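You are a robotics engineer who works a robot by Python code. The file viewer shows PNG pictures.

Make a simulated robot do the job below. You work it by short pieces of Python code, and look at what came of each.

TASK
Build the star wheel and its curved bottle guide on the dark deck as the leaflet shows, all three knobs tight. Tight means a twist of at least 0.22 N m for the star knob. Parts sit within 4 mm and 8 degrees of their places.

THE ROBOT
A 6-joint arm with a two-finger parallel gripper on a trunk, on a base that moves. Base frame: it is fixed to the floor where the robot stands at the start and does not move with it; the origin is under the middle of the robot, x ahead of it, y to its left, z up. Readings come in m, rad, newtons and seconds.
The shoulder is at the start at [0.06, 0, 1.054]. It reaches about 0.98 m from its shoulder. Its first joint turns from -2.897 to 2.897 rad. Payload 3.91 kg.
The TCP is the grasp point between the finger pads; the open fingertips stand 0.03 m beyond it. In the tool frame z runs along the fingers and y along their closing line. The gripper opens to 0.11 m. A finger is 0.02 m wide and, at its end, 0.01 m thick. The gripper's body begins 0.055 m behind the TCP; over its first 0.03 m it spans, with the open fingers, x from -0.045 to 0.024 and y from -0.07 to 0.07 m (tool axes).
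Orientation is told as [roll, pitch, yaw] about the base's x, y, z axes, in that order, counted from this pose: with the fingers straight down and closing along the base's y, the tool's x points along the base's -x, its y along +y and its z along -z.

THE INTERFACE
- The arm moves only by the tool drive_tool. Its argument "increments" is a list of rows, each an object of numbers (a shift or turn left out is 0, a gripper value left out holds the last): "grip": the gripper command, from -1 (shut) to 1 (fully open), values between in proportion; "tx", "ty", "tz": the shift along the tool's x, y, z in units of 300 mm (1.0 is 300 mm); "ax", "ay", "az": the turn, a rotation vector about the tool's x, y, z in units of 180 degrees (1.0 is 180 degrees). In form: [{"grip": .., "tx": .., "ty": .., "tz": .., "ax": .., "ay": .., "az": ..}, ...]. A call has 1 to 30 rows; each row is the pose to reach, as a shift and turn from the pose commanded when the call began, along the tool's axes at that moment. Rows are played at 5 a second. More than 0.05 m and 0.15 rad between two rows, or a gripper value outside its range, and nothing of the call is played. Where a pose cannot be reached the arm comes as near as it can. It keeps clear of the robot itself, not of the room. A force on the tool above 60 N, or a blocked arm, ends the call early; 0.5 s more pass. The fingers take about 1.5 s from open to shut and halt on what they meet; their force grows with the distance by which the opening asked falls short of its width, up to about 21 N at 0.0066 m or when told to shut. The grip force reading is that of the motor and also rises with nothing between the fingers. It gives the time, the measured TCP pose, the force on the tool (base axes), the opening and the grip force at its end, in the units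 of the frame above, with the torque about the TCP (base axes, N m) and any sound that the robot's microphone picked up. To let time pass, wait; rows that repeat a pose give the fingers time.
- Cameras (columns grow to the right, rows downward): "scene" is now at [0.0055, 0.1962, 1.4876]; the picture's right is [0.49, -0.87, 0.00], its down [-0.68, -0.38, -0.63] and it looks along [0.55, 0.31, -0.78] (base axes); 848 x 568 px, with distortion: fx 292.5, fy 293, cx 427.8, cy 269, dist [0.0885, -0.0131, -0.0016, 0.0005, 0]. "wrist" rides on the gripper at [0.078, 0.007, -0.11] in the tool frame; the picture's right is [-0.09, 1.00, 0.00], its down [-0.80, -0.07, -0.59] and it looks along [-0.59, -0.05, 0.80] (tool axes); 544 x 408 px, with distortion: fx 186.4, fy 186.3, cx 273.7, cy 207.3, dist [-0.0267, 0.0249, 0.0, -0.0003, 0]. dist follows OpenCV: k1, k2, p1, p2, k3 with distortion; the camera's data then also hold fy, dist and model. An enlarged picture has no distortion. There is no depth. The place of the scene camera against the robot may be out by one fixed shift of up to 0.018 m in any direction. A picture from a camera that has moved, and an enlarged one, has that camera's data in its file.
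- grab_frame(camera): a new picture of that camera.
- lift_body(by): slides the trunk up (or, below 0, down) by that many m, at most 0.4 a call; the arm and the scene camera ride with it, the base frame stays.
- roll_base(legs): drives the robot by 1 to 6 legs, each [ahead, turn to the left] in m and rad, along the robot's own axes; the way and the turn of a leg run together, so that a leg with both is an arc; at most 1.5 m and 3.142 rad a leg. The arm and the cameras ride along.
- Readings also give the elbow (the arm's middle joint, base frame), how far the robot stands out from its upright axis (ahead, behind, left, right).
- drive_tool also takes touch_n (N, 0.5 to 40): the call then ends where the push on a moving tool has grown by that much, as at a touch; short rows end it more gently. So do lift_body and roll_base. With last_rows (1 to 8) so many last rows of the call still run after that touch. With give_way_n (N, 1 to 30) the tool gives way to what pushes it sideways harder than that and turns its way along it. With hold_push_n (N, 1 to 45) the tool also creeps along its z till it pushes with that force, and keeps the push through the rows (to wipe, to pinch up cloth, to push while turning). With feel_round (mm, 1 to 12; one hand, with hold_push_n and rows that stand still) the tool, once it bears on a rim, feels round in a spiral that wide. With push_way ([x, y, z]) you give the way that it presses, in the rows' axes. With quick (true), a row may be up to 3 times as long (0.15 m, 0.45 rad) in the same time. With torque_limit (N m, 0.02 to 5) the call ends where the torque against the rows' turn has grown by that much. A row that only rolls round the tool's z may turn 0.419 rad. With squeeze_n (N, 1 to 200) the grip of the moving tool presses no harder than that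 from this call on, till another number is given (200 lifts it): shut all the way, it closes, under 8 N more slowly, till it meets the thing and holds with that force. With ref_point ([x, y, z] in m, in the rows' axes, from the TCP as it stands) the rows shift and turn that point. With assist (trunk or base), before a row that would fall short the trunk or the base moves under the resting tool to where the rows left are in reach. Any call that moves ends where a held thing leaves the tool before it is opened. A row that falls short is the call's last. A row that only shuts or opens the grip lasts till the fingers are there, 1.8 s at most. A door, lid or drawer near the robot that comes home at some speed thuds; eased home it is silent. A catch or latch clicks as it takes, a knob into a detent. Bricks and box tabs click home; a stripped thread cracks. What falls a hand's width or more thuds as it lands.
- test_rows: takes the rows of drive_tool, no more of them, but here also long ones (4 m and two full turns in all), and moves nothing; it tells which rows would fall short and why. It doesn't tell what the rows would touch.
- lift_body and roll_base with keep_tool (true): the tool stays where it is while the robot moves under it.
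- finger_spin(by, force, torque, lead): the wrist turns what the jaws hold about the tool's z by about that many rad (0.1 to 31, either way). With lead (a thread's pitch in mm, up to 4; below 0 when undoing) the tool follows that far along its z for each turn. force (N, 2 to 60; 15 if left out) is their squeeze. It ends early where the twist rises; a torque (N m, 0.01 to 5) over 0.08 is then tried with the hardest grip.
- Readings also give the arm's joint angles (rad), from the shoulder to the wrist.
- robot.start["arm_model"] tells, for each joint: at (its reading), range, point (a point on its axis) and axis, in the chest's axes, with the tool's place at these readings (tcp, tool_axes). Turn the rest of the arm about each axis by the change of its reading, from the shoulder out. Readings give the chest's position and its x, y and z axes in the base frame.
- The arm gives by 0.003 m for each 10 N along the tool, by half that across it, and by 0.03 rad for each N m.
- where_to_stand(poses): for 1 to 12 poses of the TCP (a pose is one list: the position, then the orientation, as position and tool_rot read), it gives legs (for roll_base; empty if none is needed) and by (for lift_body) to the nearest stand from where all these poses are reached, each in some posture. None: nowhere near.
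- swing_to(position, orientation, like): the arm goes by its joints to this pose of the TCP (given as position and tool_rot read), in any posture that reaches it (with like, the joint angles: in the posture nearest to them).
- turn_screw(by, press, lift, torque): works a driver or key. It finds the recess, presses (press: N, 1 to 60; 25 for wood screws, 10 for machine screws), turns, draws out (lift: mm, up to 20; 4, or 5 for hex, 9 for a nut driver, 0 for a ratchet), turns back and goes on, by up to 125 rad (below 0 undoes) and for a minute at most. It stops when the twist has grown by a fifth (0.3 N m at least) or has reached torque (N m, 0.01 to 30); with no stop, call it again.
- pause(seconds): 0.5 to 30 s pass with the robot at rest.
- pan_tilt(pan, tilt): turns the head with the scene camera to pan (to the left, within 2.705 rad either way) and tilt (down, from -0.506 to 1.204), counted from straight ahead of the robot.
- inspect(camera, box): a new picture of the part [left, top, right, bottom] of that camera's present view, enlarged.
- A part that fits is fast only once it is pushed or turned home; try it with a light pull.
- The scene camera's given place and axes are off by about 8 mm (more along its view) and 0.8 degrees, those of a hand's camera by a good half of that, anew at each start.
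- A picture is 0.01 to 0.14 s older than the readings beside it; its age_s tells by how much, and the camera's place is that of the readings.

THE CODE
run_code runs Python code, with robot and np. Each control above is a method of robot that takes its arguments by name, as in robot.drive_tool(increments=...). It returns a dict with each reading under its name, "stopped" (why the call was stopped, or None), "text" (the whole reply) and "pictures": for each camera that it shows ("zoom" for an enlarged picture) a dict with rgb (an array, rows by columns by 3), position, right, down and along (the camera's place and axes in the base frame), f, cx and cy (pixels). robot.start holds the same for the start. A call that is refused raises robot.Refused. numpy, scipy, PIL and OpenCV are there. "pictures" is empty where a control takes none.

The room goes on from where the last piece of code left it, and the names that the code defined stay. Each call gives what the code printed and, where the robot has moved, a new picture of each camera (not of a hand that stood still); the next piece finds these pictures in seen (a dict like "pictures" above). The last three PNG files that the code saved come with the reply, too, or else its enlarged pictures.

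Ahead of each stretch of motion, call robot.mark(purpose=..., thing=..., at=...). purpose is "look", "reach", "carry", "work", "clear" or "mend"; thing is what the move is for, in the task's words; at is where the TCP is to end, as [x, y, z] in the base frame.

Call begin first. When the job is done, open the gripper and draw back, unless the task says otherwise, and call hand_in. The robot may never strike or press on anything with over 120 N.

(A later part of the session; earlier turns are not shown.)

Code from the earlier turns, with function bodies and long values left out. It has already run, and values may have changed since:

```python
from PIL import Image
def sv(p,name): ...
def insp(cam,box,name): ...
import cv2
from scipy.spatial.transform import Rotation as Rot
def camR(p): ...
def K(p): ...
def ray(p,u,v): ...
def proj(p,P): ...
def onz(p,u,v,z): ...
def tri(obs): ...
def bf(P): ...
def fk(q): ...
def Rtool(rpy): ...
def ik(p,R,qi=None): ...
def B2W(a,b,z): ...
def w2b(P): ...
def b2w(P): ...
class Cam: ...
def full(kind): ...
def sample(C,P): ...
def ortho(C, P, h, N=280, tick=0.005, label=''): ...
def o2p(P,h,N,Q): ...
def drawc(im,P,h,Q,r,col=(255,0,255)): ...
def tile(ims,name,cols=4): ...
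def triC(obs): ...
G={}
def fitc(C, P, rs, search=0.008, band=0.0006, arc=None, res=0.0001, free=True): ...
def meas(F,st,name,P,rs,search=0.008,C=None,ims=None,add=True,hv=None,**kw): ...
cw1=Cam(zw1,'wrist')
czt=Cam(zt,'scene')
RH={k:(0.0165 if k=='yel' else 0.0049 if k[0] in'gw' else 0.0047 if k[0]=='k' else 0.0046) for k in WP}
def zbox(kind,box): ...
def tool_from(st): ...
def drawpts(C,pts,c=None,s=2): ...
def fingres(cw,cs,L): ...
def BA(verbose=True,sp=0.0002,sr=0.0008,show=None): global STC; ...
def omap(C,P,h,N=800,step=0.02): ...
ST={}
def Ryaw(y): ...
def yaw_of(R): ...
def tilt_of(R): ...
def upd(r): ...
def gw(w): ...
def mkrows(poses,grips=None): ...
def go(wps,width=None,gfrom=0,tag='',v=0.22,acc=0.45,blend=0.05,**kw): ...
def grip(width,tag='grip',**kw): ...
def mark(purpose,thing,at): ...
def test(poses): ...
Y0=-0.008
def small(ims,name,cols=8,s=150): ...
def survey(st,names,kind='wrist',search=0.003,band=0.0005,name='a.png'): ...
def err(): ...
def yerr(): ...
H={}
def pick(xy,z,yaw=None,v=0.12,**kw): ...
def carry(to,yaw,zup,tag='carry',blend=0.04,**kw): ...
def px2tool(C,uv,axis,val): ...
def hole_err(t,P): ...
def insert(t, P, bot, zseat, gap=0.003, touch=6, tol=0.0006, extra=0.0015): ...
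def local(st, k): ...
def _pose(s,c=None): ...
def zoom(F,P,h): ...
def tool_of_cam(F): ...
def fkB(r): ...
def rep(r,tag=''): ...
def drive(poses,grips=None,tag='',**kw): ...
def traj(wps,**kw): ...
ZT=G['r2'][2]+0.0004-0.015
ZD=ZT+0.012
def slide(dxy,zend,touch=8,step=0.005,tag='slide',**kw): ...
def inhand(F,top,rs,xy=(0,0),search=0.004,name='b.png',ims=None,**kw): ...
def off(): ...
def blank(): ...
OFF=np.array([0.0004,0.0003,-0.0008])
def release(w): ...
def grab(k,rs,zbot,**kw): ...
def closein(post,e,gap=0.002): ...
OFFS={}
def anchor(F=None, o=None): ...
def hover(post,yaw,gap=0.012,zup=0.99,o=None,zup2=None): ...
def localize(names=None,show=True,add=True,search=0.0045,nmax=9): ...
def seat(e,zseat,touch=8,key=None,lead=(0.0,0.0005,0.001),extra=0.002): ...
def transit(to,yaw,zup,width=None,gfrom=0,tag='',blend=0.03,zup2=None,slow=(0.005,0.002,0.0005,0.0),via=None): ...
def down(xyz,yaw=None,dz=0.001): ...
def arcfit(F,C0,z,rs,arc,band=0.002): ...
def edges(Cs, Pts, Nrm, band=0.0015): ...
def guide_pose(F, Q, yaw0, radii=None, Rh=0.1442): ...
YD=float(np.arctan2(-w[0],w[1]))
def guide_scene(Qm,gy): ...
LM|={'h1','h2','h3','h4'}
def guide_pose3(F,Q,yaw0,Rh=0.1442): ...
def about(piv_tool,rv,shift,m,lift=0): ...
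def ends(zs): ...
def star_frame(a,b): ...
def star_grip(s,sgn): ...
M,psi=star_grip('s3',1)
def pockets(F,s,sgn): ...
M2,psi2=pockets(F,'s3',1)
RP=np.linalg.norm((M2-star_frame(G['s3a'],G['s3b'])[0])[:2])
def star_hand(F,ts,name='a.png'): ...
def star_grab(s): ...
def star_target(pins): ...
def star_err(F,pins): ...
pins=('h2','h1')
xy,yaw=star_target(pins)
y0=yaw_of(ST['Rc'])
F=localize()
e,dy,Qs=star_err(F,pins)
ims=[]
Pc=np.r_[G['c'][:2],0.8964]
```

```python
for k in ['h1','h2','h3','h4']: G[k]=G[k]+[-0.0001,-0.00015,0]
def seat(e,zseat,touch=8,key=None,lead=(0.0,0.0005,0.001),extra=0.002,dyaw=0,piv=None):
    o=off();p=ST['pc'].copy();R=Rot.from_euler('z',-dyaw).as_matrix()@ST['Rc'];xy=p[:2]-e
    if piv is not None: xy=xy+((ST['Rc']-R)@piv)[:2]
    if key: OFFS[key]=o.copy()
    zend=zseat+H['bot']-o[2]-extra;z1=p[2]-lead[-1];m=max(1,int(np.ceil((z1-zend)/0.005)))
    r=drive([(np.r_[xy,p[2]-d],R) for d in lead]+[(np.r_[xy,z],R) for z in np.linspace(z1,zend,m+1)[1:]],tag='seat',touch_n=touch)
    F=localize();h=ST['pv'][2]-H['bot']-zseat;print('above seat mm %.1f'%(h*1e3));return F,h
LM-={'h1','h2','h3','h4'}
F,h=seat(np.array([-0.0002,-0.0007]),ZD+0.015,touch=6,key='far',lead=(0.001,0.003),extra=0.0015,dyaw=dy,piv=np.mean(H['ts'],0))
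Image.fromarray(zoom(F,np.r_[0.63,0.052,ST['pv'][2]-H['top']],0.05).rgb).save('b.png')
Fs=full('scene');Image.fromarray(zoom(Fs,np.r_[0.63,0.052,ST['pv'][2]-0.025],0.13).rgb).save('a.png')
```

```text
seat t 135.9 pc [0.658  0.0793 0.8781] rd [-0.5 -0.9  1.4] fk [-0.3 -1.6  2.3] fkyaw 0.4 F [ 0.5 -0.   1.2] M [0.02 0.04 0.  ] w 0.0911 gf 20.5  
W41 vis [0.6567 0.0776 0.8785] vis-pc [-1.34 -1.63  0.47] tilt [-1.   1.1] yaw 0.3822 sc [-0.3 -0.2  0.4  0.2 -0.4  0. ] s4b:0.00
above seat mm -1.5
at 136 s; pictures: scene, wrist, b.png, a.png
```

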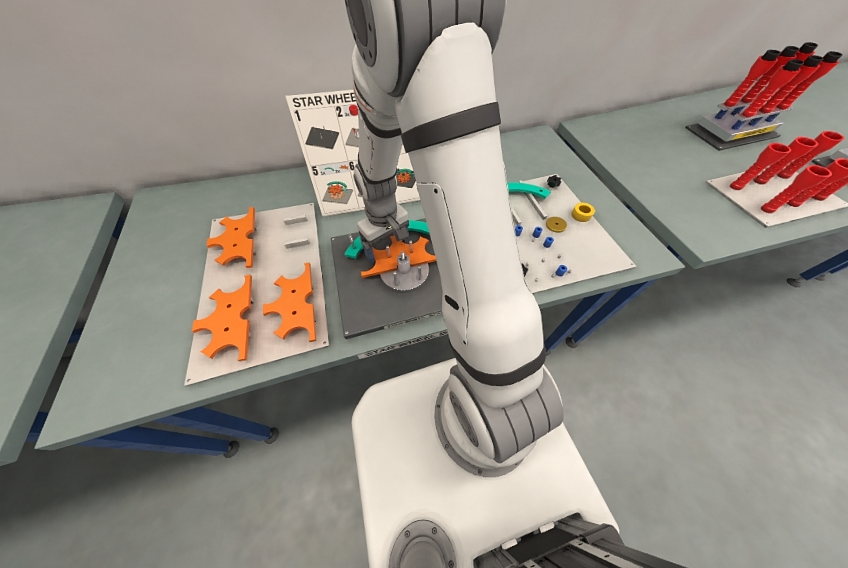

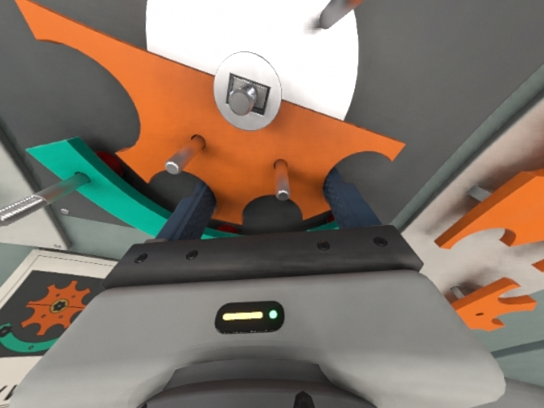

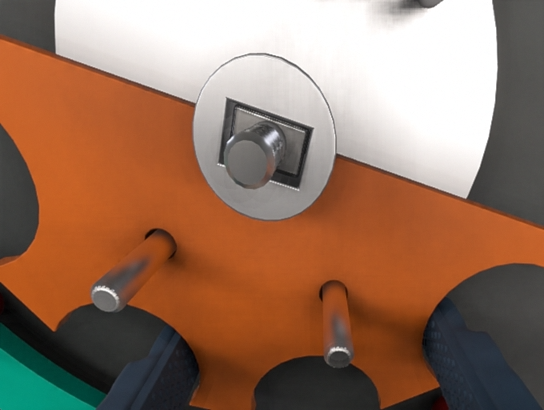

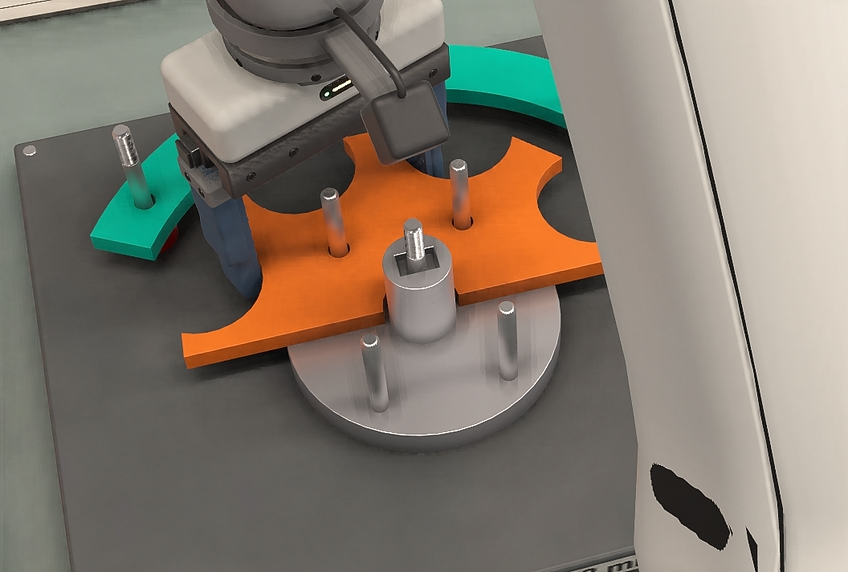

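```python
def star_fetch(s,sgn,o):
    M,psi=star_grip(s,sgn)
    mark('reach','star half',np.r_[M[:2],0.869])
    transit(np.r_[M[:2],0.898]-o,psi,0.985 if ST['pc'][2]<0.9 else 0.995,tag='reach',zup2=0.97)
    F=localize();M2,psi2=pockets(F,s,sgn);print(M2-M,psi2-psi)
    assert np.linalg.norm(M2-M)<0.003 and abs(psi2-psi)<0.03 and F.n>=2
    down(np.r_[M2[:2],0.8685],yaw=psi2,dz=0)
    return star_grab(s)
mark('clear','star half',ST['pc']+[0,0,0.09])
release(0.11)
F=star_fetch('s1',-1,np.array([-0.001,0,0]))
pins=('h4','h3');xy,yaw=star_target(pins);print(xy,yaw)
if not 2.5<yaw<3.0: pins=('h3','h4');xy,yaw=star_target(pins);print(pins,xy,yaw)
test([(np.r_[xy,z],Ryaw(yaw)) for z in (0.98,0.94,0.90,0.877)])
```

```text
open t 136.7 pc [0.658  0.0793 0.8781] rd [-0.8 -2.   0.7] fk [-0.9 -2.2  0.2] fkyaw 0.4 F [0.3 0.3 0.1] M [ 0.02  0.01 -0.02] w 0.1102 gf 0.0  ['mean force: [0.04, 0.44, 0.95]']
reach t 140.5 pc [0.6017 0.3431 0.898 ] rd [-0.3 -0.5  1.3] fk [-1.3 -1.5  1.5] fkyaw 2.0 F [-0.6  0.4 -0.6] M [-0.01  0.02  0.  ] w 0.1102 gf 0.0  
W42 vis [0.5998 0.343  0.898 ] vis-pc [-1.88 -0.03 -0.01] tilt [-4.5  0.9] yaw 1.1717 sc [ 1.8 -0.7 -0.6  0.2  0.4  0.2] s1b:0.01 s1a:0.00
x pocket [0.6658 0.3155 0.8539] d [ 0.02 -0.01] r [27.43] e 0.04 in 0.99
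x pocket [0.5356 0.3704 0.8539] d [ 0.08 -0.24] r [27.33] e 0.04 in 0.96
centre dist 0.1412825692792986 [np.float64(0.10001633088544169), np.float64(0.09975207279391661)]
[ 0.0001 -0.0001  0.    ] 0.0012934484666597967
down t 141.7 pc [0.6026 0.343  0.8685] rd [-0.5 -1.   1.1] fk [-0.8 -2.   0.3] fkyaw 0.8 F [ 0.4 -0.   0.9] M [ 0.02 -0.01  0.01] w 0.1102 gf 0.0  
grip t 142.9 pc [0.6026 0.343  0.8685] rd [-0.5 -0.8  1.5] fk [-0.8 -0.7  0.9] fkyaw 0.8 F [ 0.6  1.3 -0.1] M [ 0.03 -0.03  0.  ] w 0.0913 gf 21.0  ['mean force: [-0.03, -0.02, 0.21]']
W43 vis [0.6019 0.3424 0.8679] vis-pc [-0.75 -0.6  -0.66] tilt [-4.2  1.1] yaw 1.1734 sc [0. 0. 0. 0. 0. 0.] 
held [0.6042 0.3178 0.8539] in tool [ 21.7  -11.71  14.06] [4.9] e 0.02 in 1.00
held [0.5459 0.3179 0.8539] in tool [44.16 42.11 14.15] [4.94] e 0.04 in 0.98
hole spacing 58.32
[0.528  0.0789] 2.740301464623008
every row is in reach
at 143 s; pictures: scene, wrist, b.png, a.png
```

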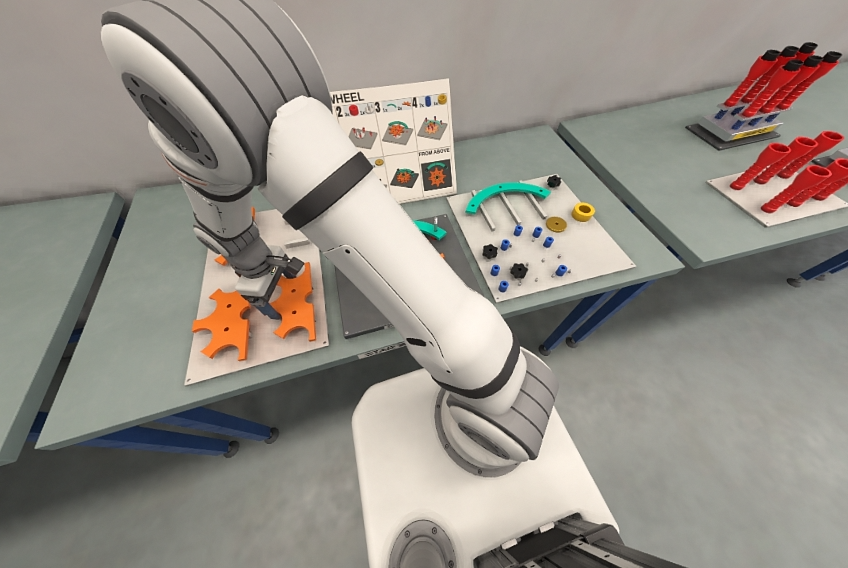

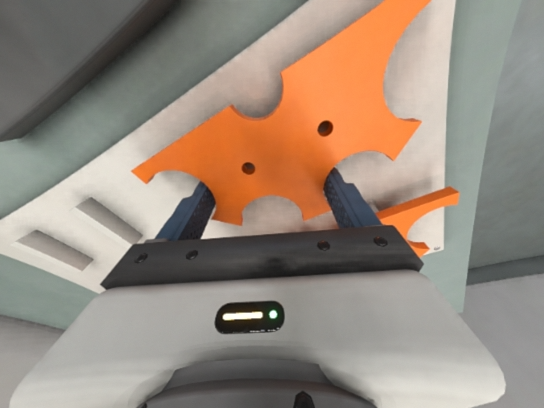

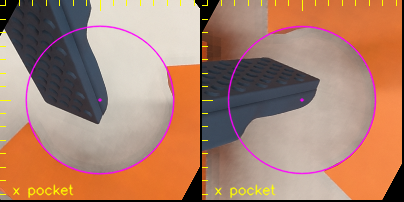

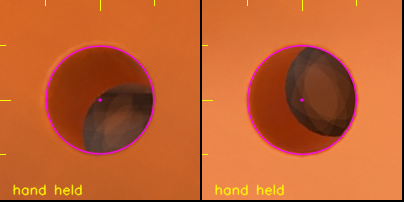

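```python
mark('carry','star half',np.r_[xy,ZD+0.015+H['bot']])
transit(np.r_[xy,0.9044+0.008+H['bot']]-np.array([-0.001,-0.001,0.0]),yaw,0.98,tag='carry')
F=localize();e,dy,Qs=star_err(F,pins)
ims=[]
B=meas(F,'x','boss',np.r_[G['c'][:2],0.8964],0.0146,search=0.002,ims=ims,add=False,band=0.0006)
for k in ('h1','h2'): meas(F,'x',k,G[k],0.0024,search=0.002,ims=ims,add=False,band=0.0004)
tile(ims,'b.png')
```

```text
carry t 147.6 pc [0.529  0.0799 0.9364] rd [-1.  -0.9  1.1] fk [-0.6 -2.   0.9] fkyaw -0.3 F [ 0.  -0.3 -0.5] M [0.01 0.03 0.05] w 0.0913 gf 20.7  
W44 vis [0.5278 0.0788 0.9359] vis-pc [-1.27 -1.07 -0.43] tilt [-3.8 -4.5] yaw 2.7405 sc [ 0.7 -0.3  0.6  0.2  0.2  0.4] c:0.01 s2b:0.00
held [0.5523 0.0811 0.922 ] in tool [ 21.66 -11.71  14.06] [4.88] e 0.02 in 0.99
held [0.552  0.0228 0.9221] in tool [44.14 42.11 14.15] [4.93] e 0.04 in 1.00
hole spacing 58.33
hole-pin mm [array([-0.24,  0.05]), array([-0.22, -0.27])] yaw err 0.0005
x boss   [0.5925 0.052  0.8964] d [ 0.48 -0.42] r [14.65] e 0.05 in 0.67
x h1     [0.6323 0.0815 0.9044] d [-0.31  0.98] r [2.42] e 0.07 in 0.58
x h2     [0.6302 0.0226 0.9044] d [-2.  0.] r [2.4] e 9.00 in 0.00
at 148 s; pictures: scene, wrist, a.png, b.png
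```

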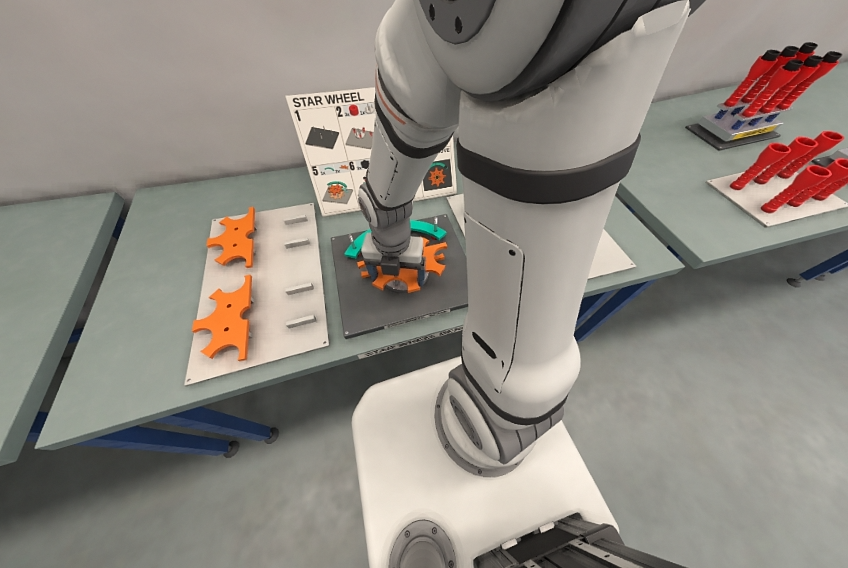

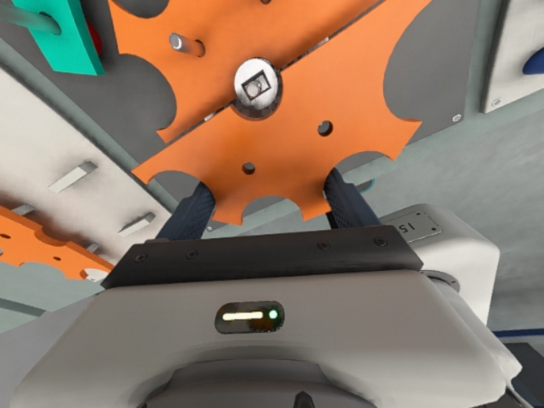

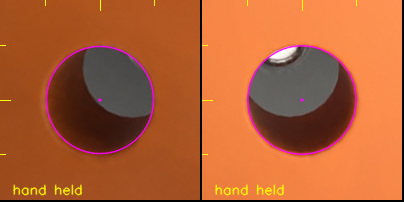

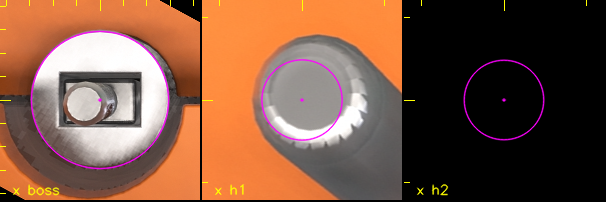

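```python
HC=np.array([0.5924,0.0519,0])
def seam(F,z,ys=(-0.07,-0.05,-0.03,0.03,0.05,0.07,0.09),name='a.png',x0=0.0):
    out=[];ims=[]
    for y in ys:
        P=HC+Rot.from_euler('z',YD).apply([x0,y,0])+[0,0,z];u=F.proj(P)[0]
        if not(5<u[0]<539 and 5<u[1]<230): continue
        C=zoom(F,P,0.008);d,s=edges([C],P[None]+np.array([[0,a,0] for a in(-0.003,0,0.003)]),np.array([[1.,0,0]]*3),0.002)
        out.append((y,round(float(np.nanmedian(d)+x0)*1e3,2)));ims.append(ortho(C,P,0.005,N=160,tick=0.001,label=str(y)))
    tile(ims,name,7);print(out)
seam(F,0.8632,name='a.png');seam(F,Qs[0][2],name='b.png')
```

```text
[(-0.07, 0.52), (-0.05, -1.32), (-0.03, -1.28), (0.03, 0.84), (0.05, -1.4), (0.07, -1.36), (0.09, 1.08)]
[(-0.05, 0.88), (-0.03, -0.32), (0.03, -0.4), (0.05, -0.44), (0.07, -0.52), (0.09, -0.56)]
at 148 s; pictures: a.png, b.png
```

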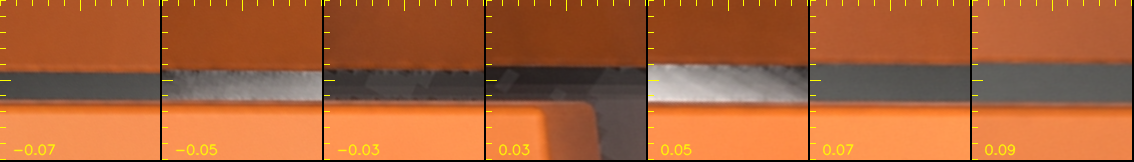

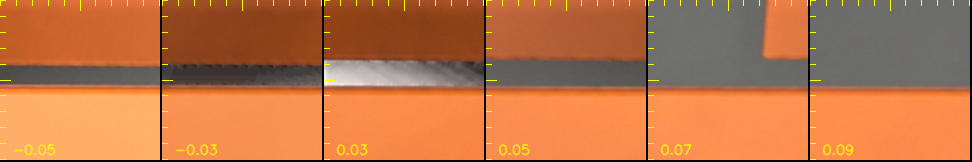

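```python
F,h=seat(np.array([0.0,0.0]),ZD+0.0145,touch=6,key='near',lead=(0.003,),extra=0.0015)
Image.fromarray(zoom(F,np.r_[0.57,0.052,ST['pv'][2]-H['top']],0.06).rgb).save('b.png')
Fs=full('scene');Image.fromarray(zoom(Fs,np.r_[0.60,0.052,ST['pv'][2]-0.025],0.13).rgb).save('a.png')
```

```text
seat t 150.6 pc [0.529  0.0799 0.8764] rd [ 0.2 -1.4  2.1] fk [ 0.4 -0.6  2.2] fkyaw 0.7 F [ 0.2  0.4 -2.1] M [0.   0.04 0.02] w 0.0913 gf 20.5  
W45 vis [0.5284 0.0798 0.8764] vis-pc [-0.59 -0.08 -0.  ] tilt [-4.1 -6.1] yaw 2.7401 sc [-0.2  0.6  0.3 -0.1 -0.  -0. ] c:0.01
above seat mm -1.1
at 151 s; pictures: scene, wrist, b.png, a.png
```

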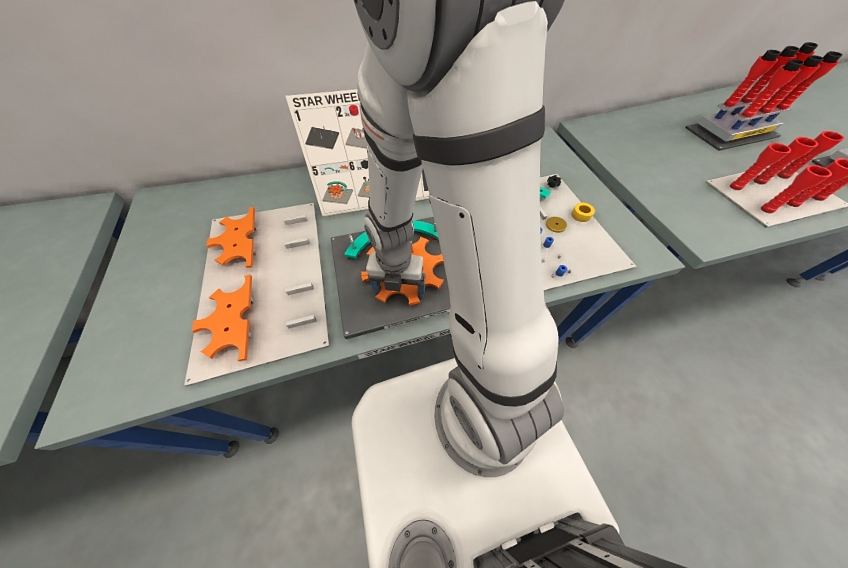

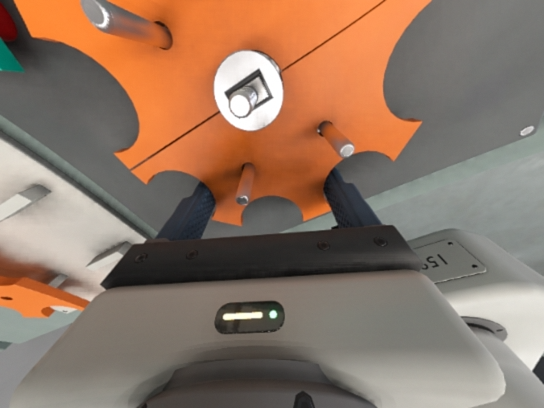

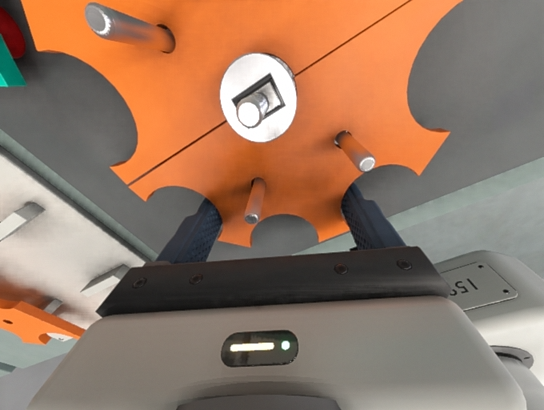

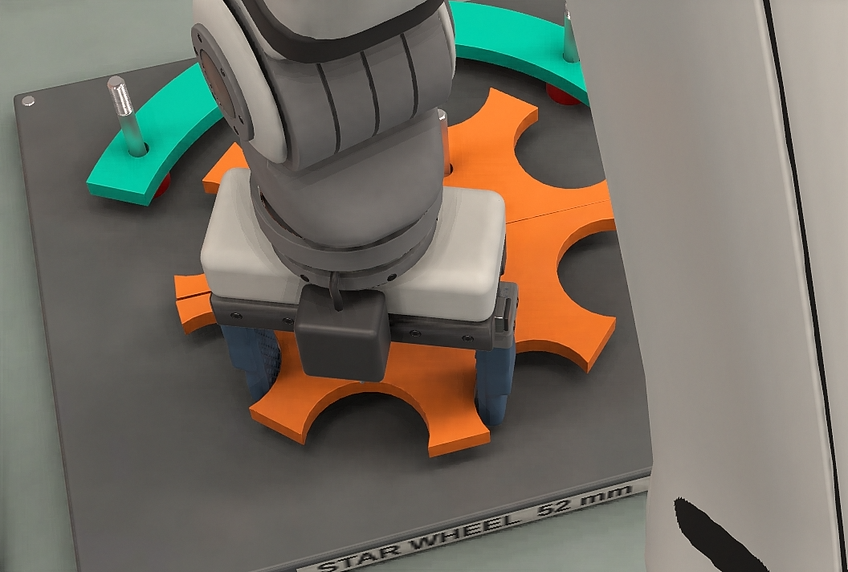

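```python
for a,b in [((327,465),(416,20)),((395,453),(360,27)),((462,441),(304,33)),((529,429),(249,38)),((297,313),(410,193))]: print(triC([(czt,a),(cw1,b)]))
ZS=0.8632   # top of the lower layer
def blue_fetch(k,tip=0.005,gfrom=0,o=None,zup=0.985):
    z=ZT+tip+0.03;mark('reach','blue spacer',np.r_[G[k][:2],z])
    transit(np.r_[G[k][:2],z]-(np.array([-0.0008,-0.0005,-0.0005]) if o is None else o),Y0,zup,tag='reach',zup2=0.955,width=0.037,gfrom=gfrom,slow=(0.003,0.0))
    H['rs']=[0.00453];return grab(k,H['rs'],ZT)
def hover(post,yaw,gap=0.006,zup=0.985,o=None,zup2=None):
    t=Ryaw(yaw)@np.r_[H['t'][:2],0]
    to=np.r_[G[post][:2]-t[:2],G[post][2]+gap+H['bot']]-(OFF if o is None else o)
    transit(to,yaw,zup,tag='carry',zup2=zup2)
    F=localize();Q,t=inhand(F,H['top'],H['rs'],xy=H['t'][:2],search=0.002,name='a.png');H['t']=t
    e=(Q-G[post])[:2];print('hole-post mm',(e*1e3).round(2));return F,e
mark('clear','star half',ST['pc']+[0,0,0.09])
release(0.108)
F=blue_fetch('b2',gfrom=5)
mark('carry','blue spacer',np.r_[G['h1'][:2],ZS+H['bot']])
F,e=hover('h1',Y0,o=np.array([-0.001,-0.001,0]))
```

```text
(array([ 0.4804, -0.218 ,  0.8357]), array([0.0002, 0.0002]))
(array([ 0.4804, -0.2638,  0.8353]), array([0.0001, 0.0001]))
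(array([ 0.4802, -0.3098,  0.8355]), array([0., 0.]))
(array([ 0.4795, -0.3552,  0.8366]), array([0.0003, 0.0003]))
(array([ 0.5994, -0.251 ,  0.8365]), array([0.0004, 0.0004]))
open t 151.4 pc [0.529  0.0799 0.8764] rd [ 0.1 -1.3  1.9] fk [-0.7 -1.1  1.3] fkyaw 0.7 F [-0.4 -0.5 -1.1] M [-0.01  0.01 -0.02] w 0.1081 gf 0.1  ['mean force: [0.1, -0.04, -0.06]']
reach t 157.8 pc [ 0.5314 -0.172   0.8626] rd [ 0.1 -2.1  1.4] fk [-0.  -0.6  1.4] fkyaw 2.4 F [-0.7 -0.1 -0.4] M [-0.02  0.01  0.  ] w 0.0367 gf 0.1  
grip t 158.6 pc [ 0.5314 -0.172   0.8626] rd [ 0.1 -1.9  1. ] fk [-0.4  0.   1.1] fkyaw 1.4 F [ 0.8  0.1 -0.8] M [ 0.01 -0.02 -0.05] w 0.0191 gf 20.9  ['mean force: [-0.18, 0.18, -0.06]']
W46 vis [ 0.531  -0.1717  0.8618] vis-pc [-0.44  0.29 -0.78] tilt [0.1 3.7] yaw -0.0078 sc [ 0.1 -0.5  0.   0.1 -0.   0.2] b1:0.00 b7:0.00
held [ 0.5305 -0.1718  0.8514] in tool [ 0.42 -0.05 10.39] [4.49] e 0.04 in 0.94
carry t 162.3 pc [0.634  0.0816 0.9451] rd [-1.5 -2.3  1.7] fk [-0.8 -2.1 -0.1] fkyaw 1.8 F [-0.2  0.1 -0.2] M [-0.04 -0.03 -0.01] w 0.0191 gf 21.4  
W47 vis [0.633  0.0806 0.944 ] vis-pc [-1.01 -1.01 -1.17] tilt [1.3 4.2] yaw -0.0076 sc [ 0.7 -0.8  0.4 -0.7 -0.5 -0.3] p1:0.04 p3:0.03 s4a:0.01 g2b:0.01
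held [0.6326 0.0806 0.9336] in tool [ 0.39  0.01 10.39] [4.43] e 0.06 in 0.83
hole-post mm [-0.02  0.05]
at 162 s; pictures: scene, wrist, a.png
```

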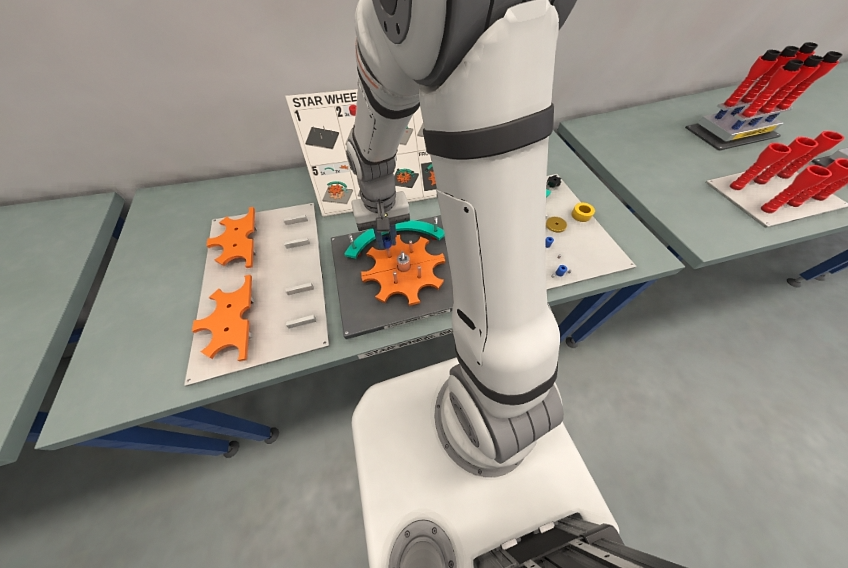

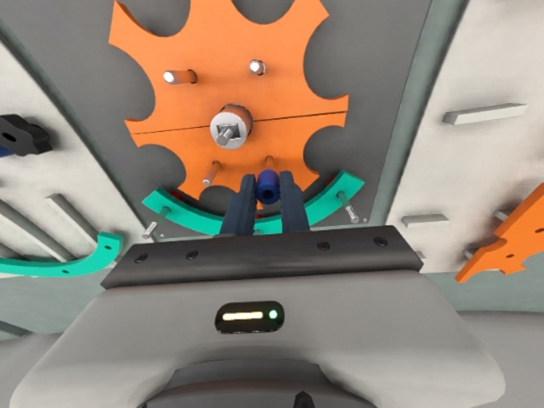

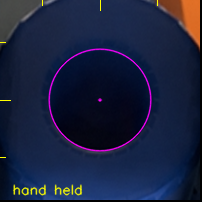

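```python
def blue_seat(e,post,zs=None):
    F,h=seat(e*0.8,ZS if zs is None else zs,touch=9,key=post,lead=(0.001,0.003),extra=0.001)
    Image.fromarray(zoom(F,np.r_[G[post][:2],ST['pv'][2]-H['top']],0.025).rgb).save('b.png')
    assert abs(h)<0.003,'not seated'
    mark('clear','blue spacer',ST['pc']+[0,0,0.07]);release(0.034)
blue_seat(e,'h1')
F=blue_fetch('b1',gfrom=3)
mark('carry','blue spacer',np.r_[G['h2'][:2],ZS+H['bot']])
F,e=hover('h2',Y0,o=np.array([-0.001,-0.001,-0.001]))
```

```text
seat t 164.8 pc [0.634  0.0816 0.8981] rd [-1.1 -1.3  2.6] fk [-0.2 -1.1  2.2] fkyaw 1.7 F [-0.9 -1.8  0.5] M [-0.04  0.02 -0.01] w 0.0191 gf 21.2  
W48 vis [0.6338 0.0807 0.8981] vis-pc [-0.21 -0.84  0.03] tilt [-0.9  4.8] yaw -0.0076 sc [ 0.2 -1.1  0.2  0.5 -0.2  0.6] c:0.01 g2a:0.01
above seat mm 0.2
open t 165.5 pc [0.634  0.0816 0.8981] rd [-0.8 -0.7 -0.3] fk [-0.1 -1.1  0.9] fkyaw 1.7 F [-0.  -0.9 -0.2] M [-0.04  0.   -0.01] w 0.0337 gf 0.1  ['mean force: [-0.15, -0.19, 1.17]']
reach t 169.2 pc [ 0.4814 -0.1717  0.8626] rd [ 2.2 -2.5  2. ] fk [ 2.2 -3.6  1.4] fkyaw 0.5 F [-0.1 -0.4  0.1] M [-0.01 -0.02  0.04] w 0.0369 gf 0.0  
grip t 169.9 pc [ 0.4814 -0.1717  0.8626] rd [ 2.4 -2.1  0.9] fk [ 2.  -2.4  1.9] fkyaw 2.6 F [ 0.5  3.1 -0.1] M [ 0.08  0.03 -0.03] w 0.0192 gf 20.9  ['mean force: [-0.68, 0.97, 0.33]']
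W49 vis [ 0.4828 -0.1734  0.8626] vis-pc [ 1.39 -1.71  0.09] tilt [2.7 3.1] yaw -0.0078 sc [ 0.4 -0.5  0.4  0.1  0.2  0.1] b7:0.00
held [ 0.4805 -0.1735  0.8514] in tool [ 2.21 -0.11 11.26] [4.51] e 0.04 in 0.90
carry t 173.5 pc [0.6354 0.0237 0.947 ] rd [ 2.2 -1.   1.7] fk [ 1.5 -1.1  1.4] fkyaw 1.4 F [-0.2  0.7  0.3] M [-0.01 -0.03  0.  ] w 0.019 gf 20.6  
W50 vis [0.6358 0.0233 0.9467] vis-pc [ 0.39 -0.31 -0.29] tilt [1.  2.4] yaw -0.0078 sc [-0.7 -0.8  1.4  0.7 -0.2 -0.3] p3:0.03 p1:0.01 b3:0.04 b4:0.02
held [0.6336 0.0233 0.9355] in tool [ 2.19 -0.09 11.26] [4.45] e 0.04 in 0.89
hole-post mm [1.38 0.72]
at 174 s; pictures: scene, wrist, b.png, a.png
```

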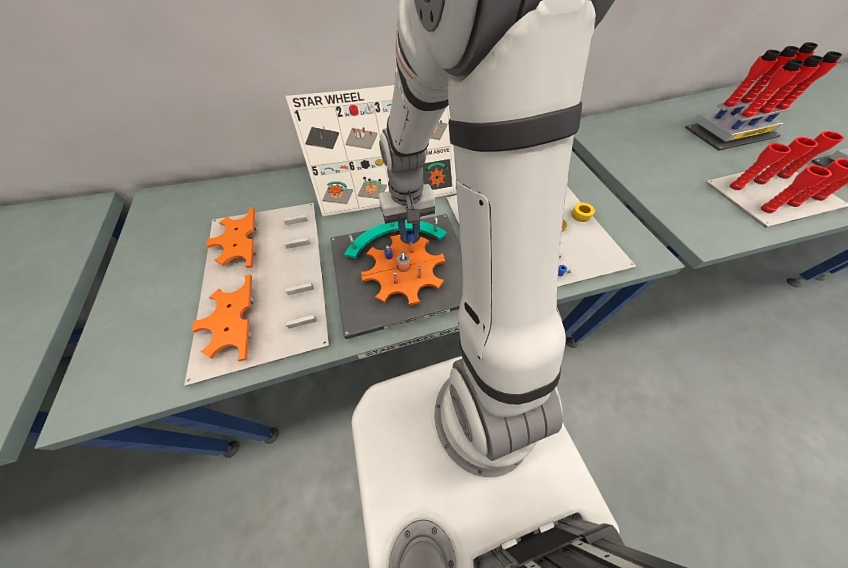

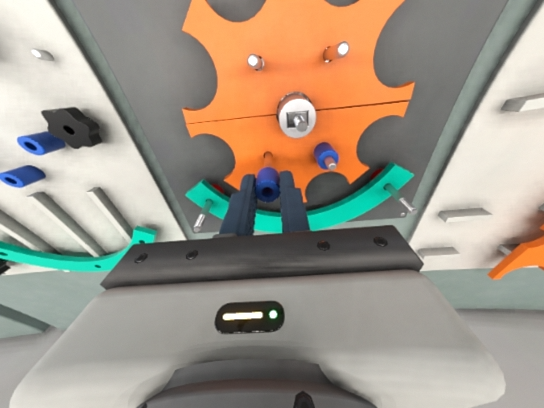

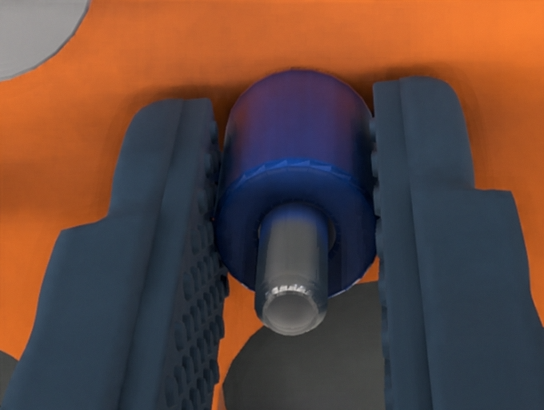

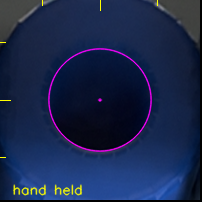

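```python
blue_seat(e,'h2')
F=blue_fetch('b7',tip=0.013,gfrom=3,o=np.array([0.0005,-0.001,-0.0003]))
mark('carry','blue spacer',np.r_[G['h4'][:2],ZS+H['bot']])
F,e=hover('h4',Y0,o=np.array([0.0,-0.0005,-0.0005]),zup=0.99)
```

```text
seat t 176.3 pc [0.6343 0.0231 0.8981] rd [-1.1 -2.4  2.2] fk [-0.8 -2.2  2.9] fkyaw 2.1 F [-0.1  1.   3.7] M [-0.04  0.02  0.01] w 0.019 gf 20.9  
W51 vis [0.6328 0.0217 0.8995] vis-pc [-1.53 -1.37  1.38] tilt [0.6 1.4] yaw -0.0082 sc [-0.2  0.4  0.1 -0.1 -0.1  0.1] p1:0.00
above seat mm 0.7
open t 177.3 pc [0.6343 0.0231 0.8981] rd [-1.1 -2.4  1.9] fk [-0.6 -2.   2.7] fkyaw 2.4 F [1.  0.2 0.1] M [0.01 0.02 0.01] w 0.0342 gf 0.1  ['mean force: [-0.34, 0.0, 0.22]']
reach t 181.2 pc [ 0.4828 -0.3304  0.8704] rd [ 0.1 -1.4  0.5] fk [-0.5 -1.3  0.2] fkyaw 2.7 F [ 0.2 -0.1 -0.9] M [-0.01  0.02 -0.01] w 0.0369 gf 0.1  
grip t 182.2 pc [ 0.4828 -0.3304  0.8704] rd [ 0.2 -1.4  0.3] fk [-0.5 -1.2  0.3] fkyaw 0.7 F [ 0.1  0.3 -0.6] M [-0.03 -0.01  0.01] w 0.0183 gf 21.3  ['mean force: [-0.15, 0.09, 0.12]']
W52 vis [ 0.4826 -0.3314  0.87  ] vis-pc [-0.19 -1.08 -0.31] tilt [0.1 0.5] yaw -0.0077 sc [0. 0. 0. 0. 0. 0.] 
held [ 0.4841 -0.3316  0.8514] in tool [-1.52 -0.14 18.69] [4.55] e 0.04 in 0.88
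carry t 186.4 pc [0.5511 0.0817 0.9539] rd [-0.9 -1.   1.7] fk [-0.6 -1.2  1.4] fkyaw 2.4 F [ 0.7 -0.6 -1. ] M [-0.02 -0.02  0.  ] w 0.0176 gf 21.4  
W53 vis [0.5501 0.0809 0.9542] vis-pc [-1.02 -0.79  0.28] tilt [1.1 1.7] yaw -0.0070 sc [ 0.1  0.  -1.1  0.7  0.2  0.7] b3:0.03 b4:0.03 s4b:0.08 s4a:0.08
held [0.5515 0.0808 0.9355] in tool [-1.44 -0.09 18.69] [4.51] e 0.04 in 0.79
hole-post mm [-1.13 -0.21]
at 186 s; pictures: scene, wrist, b.png, a.png
```

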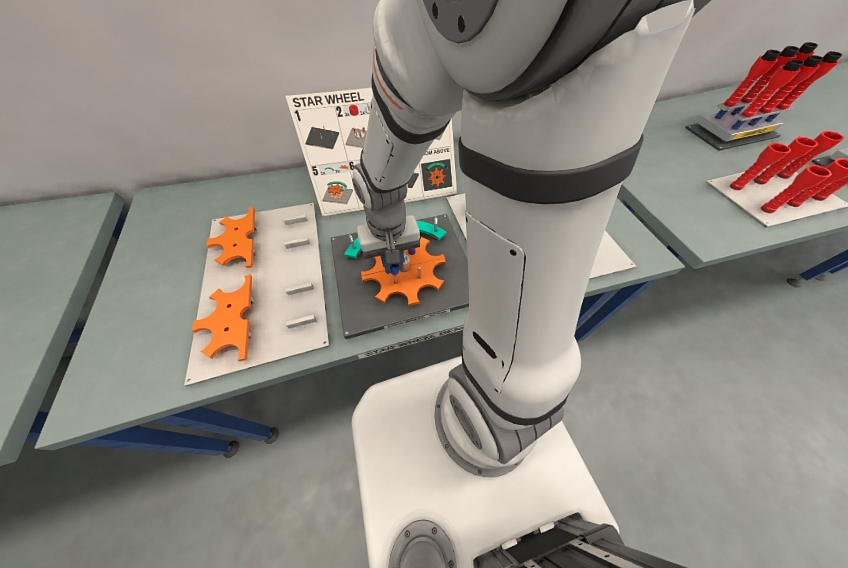

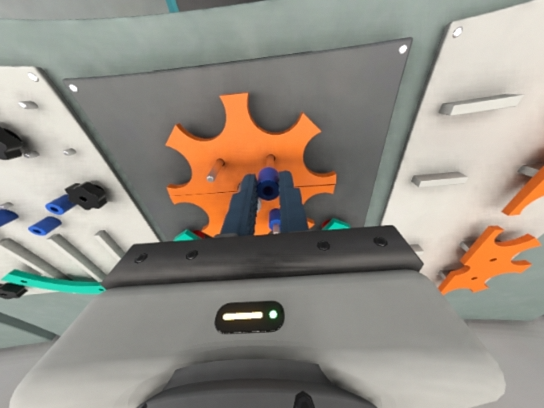

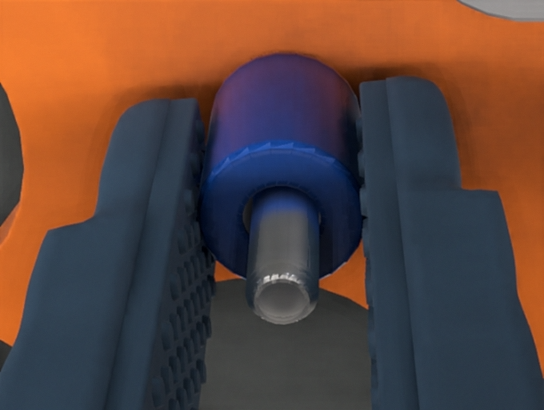

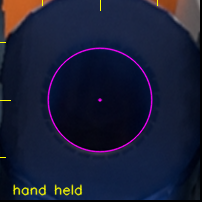

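```python
ims=[];Fs=full('scene')
for k,uv in {'dFR':(73,88),'dFL':(403,48)}.items():
    G[k]=F.onz(uv,0.8402);RH[k]=0.003;G[k]=meas(F,F.st,k,G[k],RH[k],search=0.003,ims=ims,band=0.0005,add=False)
for k in ('dFL','dBL','dBR'): meas(Fs,'x',k,G[k],RH[k],search=0.003,ims=ims,band=0.0005,add=False)
meas(F,'x','h3',G['h3'],0.0024,search=0.002,ims=ims,band=0.0004,add=False)
tile(ims,'c.png',6)
blue_seat(e,'h4')
F=blue_fetch('b3',tip=0.013,gfrom=3,o=np.array([0.0,-0.001,-0.0003]))
mark('carry','blue spacer',np.r_[G['h3'][:2],ZS+H['bot']])
F,e=hover('h3',Y0,o=np.array([-0.0007,-0.0007,0]),zup=0.99)
```

```text
W53 dFR    [ 0.4688 -0.108   0.8402] d [0.22 0.21] r [2.97] e 0.04 in 0.83
W53 dFL    [0.4706 0.2144 0.8402] d [0.8  0.29] r [2.85] e 0.05 in 0.86
x dFL    [0.47   0.2152 0.8402] d [-0.59  0.8 ] r [3.08] e 0.06 in 0.81
x dBL    [0.754  0.2133 0.84  ] d [-1.28  0.18] r [3.16] e 0.05 in 0.73
x dBR    [ 0.7524 -0.1108  0.84  ] d [-0.15  0.92] r [2.82] e 0.04 in 0.57
x h3     [0.5516 0.0235 0.9044] d [-0.66  0.48] r [2.68] e 0.03 in 0.77
seat t 189.1 pc [0.552  0.0819 0.9049] rd [-0.1 -1.   3. ] fk [-0.  -1.4  3.3] fkyaw 2.2 F [-0.9 -1.7  5.9] M [-0.02  0.02  0.  ] w 0.0176 gf 20.9  
W54 vis [0.5508 0.0814 0.9064] vis-pc [-1.14 -0.44  1.47] tilt [0.8 0.6] yaw -0.0075 sc [ 0.1 -0.2  0.2 -0.3  0.7  1.9] b3:0.01 s4a:0.01
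above seat mm 0.2
open t 190.3 pc [0.552  0.0819 0.9049] rd [ 0.  -1.   2.8] fk [-0.9 -1.4  2.6] fkyaw 3.4 F [-0.3 -0.4  0.9] M [ 0.02 -0.01  0.  ] w 0.0338 gf 0.0  ['mean force: [0.04, -0.11, 0.42]']
reach t 194.0 pc [ 0.6007 -0.231   0.8704] rd [ 0.7 -0.8  1.3] fk [-0.4 -1.   1.5] fkyaw 3.1 F [0.1 0.1 0.6] M [0.03 0.01 0.01] w 0.0364 gf 0.0  
grip t 194.7 pc [ 0.6007 -0.231   0.8704] rd [ 0.8 -1.   1.1] fk [-0.6 -1.2  1.5] fkyaw 4.8 F [-0.5  0.6  0. ] M [ 0.02 -0.01 -0.01] w 0.0189 gf 20.9  ['mean force: [0.08, -0.12, -0.07]']
W55 vis [ 0.5996 -0.2319  0.8702] vis-pc [-1.11 -0.91 -0.16] tilt [ 1.2 -0.1] yaw -0.0068 sc [-0.8 -0.3 -0.5  0.4 -0.1  0.2] b4:0.03 b6:0.04 b5:0.07 p3:0.01
held [ 0.6007 -0.232   0.8513] in tool [-1.11 -0.06 18.87] [4.52] e 0.02 in 0.91
carry t 198.4 pc [0.5518 0.0238 0.9535] rd [ 0.  -0.9  0.8] fk [-0.3 -1.5  1.6] fkyaw 3.5 F [ 0.8  0.3 -0.1] M [-0.03  0.01 -0.01] w 0.0189 gf 21.0  
W56 vis [0.551  0.023  0.9536] vis-pc [-0.85 -0.8   0.01] tilt [ 1.4 -0.5] yaw -0.0064 sc [-0.4  0.1  0.7  0.3 -0.5 -2.3] b4:0.02 b5:0.02 s4a:0.01
held [0.5521 0.023  0.9347] in tool [-1.1  -0.04 18.87] [4.47] e 0.05 in 0.86
hole-post mm [-0.16 -0.05]
at 198 s; pictures: scene, wrist, c.png, b.png, a.png
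```

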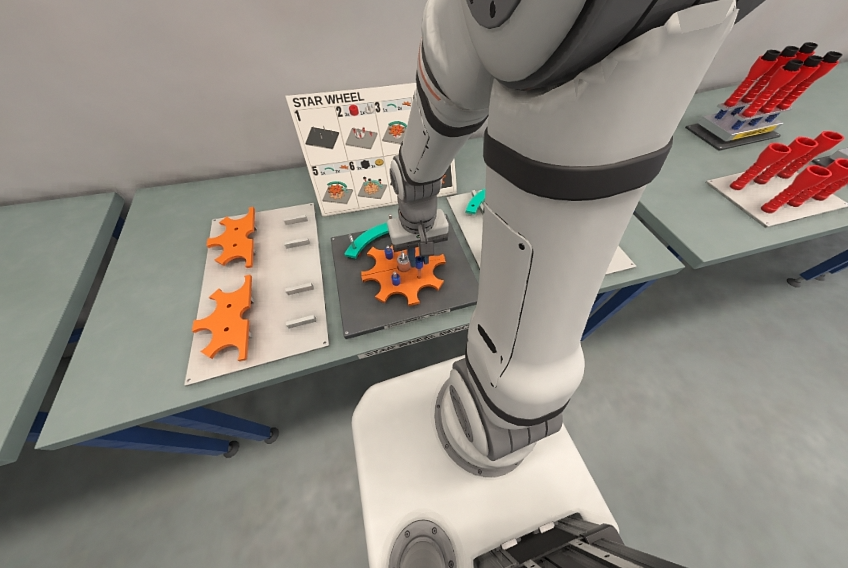

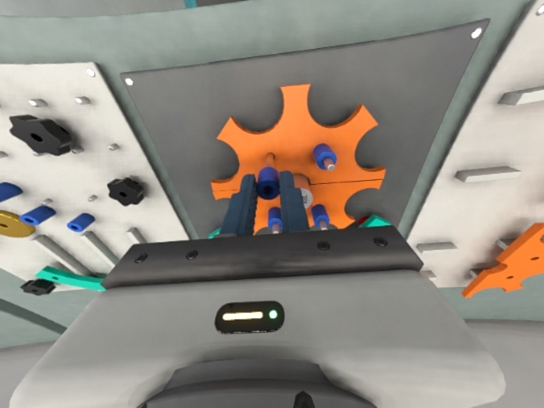

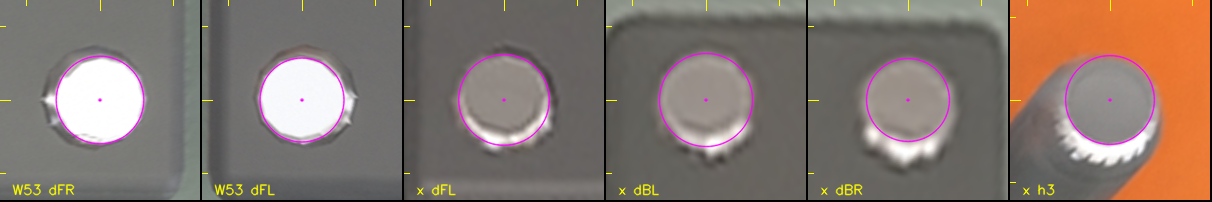

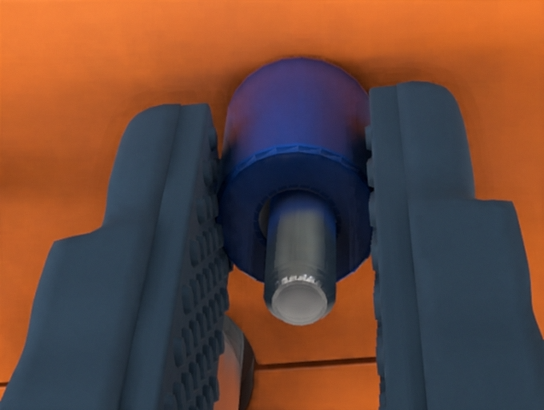

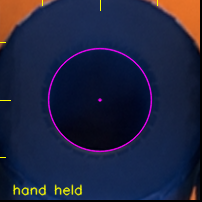

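```python
blue_seat(e,'h3')
F=blue_fetch('b6',tip=0.005,gfrom=3,o=np.array([-0.0008,-0.001,-0.0003]))
mark('carry','blue spacer',np.r_[G['p1'][:2],ZS+H['bot']])
F,e=hover('p1',Y0,o=np.array([-0.001,0.0,-0.0003]),zup=0.985)
```

```text
seat t 201.1 pc [0.5519 0.0239 0.9053] rd [ 0.2 -0.4  3.3] fk [-0.  -0.8  3.2] fkyaw -0.3 F [-0.9 -0.6  3.5] M [-0.02  0.02 -0.02] w 0.0189 gf 21.2  
W57 vis [0.5518 0.0241 0.9071] vis-pc [-0.1   0.28  1.77] tilt [ 1.3 -1.3] yaw -0.0082 sc [ 0.5 -0.2  0.6  0.1  0.5  0. ] b4:0.00
above seat mm 0.8
open t 202.3 pc [0.5519 0.0239 0.9053] rd [ 0.4 -0.3  3.1] fk [-0.2 -0.9  2.8] fkyaw 1.5 F [-0.6  0.  -0.1] M [-0.02  0.01  0.  ] w 0.034 gf 0.1  ['mean force: [-0.46, -0.22, 0.33]']
reach t 206.4 pc [ 0.5768 -0.3467  0.8624] rd [-0.3 -1.2  1. ] fk [ 0.6 -0.6  1.3] fkyaw 3.3 F [-0.6 -0.   0.2] M [-0.01  0.01 -0.04] w 0.0371 gf 0.0  
grip t 207.1 pc [ 0.5768 -0.3467  0.8624] rd [-0.1 -1.2  0.8] fk [ 0.6 -0.6  1.4] fkyaw 3.3 F [-0.5 -0.5  0.3] M [-0.01 -0.02 -0.01] w 0.0184 gf 21.2  ['mean force: [-0.1, -0.06, -0.1]']
W58 vis [ 0.5768 -0.3464  0.8626] vis-pc [-0.08  0.32  0.26] tilt [0.5 0.9] yaw -0.0072 sc [0. 0. 0. 0. 0. 0.] 
held [ 0.5758 -0.3465  0.8514] in tool [ 0.91 -0.13 11.24] [4.51] e 0.04 in 0.89
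carry t 212.0 pc [0.6872 0.1624 0.9561] rd [0.5 0.  1.3] fk [ 0.1 -2.   1.6] fkyaw 2.5 F [ 0.1 -1.   0.2] M [ 0.01 -0.02 -0.02] w 0.0184 gf 20.7  
W59 vis [0.6871 0.1619 0.956 ] vis-pc [-0.12 -0.55 -0.07] tilt [1.1 0.2] yaw -0.0072 sc [ 1.6 -0.1 -0.2  0.3 -0.4  0. ] c:0.08 p2:0.08 p3:0.05 s4b:0.03 s4a:0.02 g2a:0.03
held [0.6863 0.1618 0.9448] in tool [ 0.87 -0.09 11.24] [4.5] e 0.04 in 0.78
hole-post mm [ 0.92 -0.5 ]
at 212 s; pictures: scene, wrist, b.png, a.png
```

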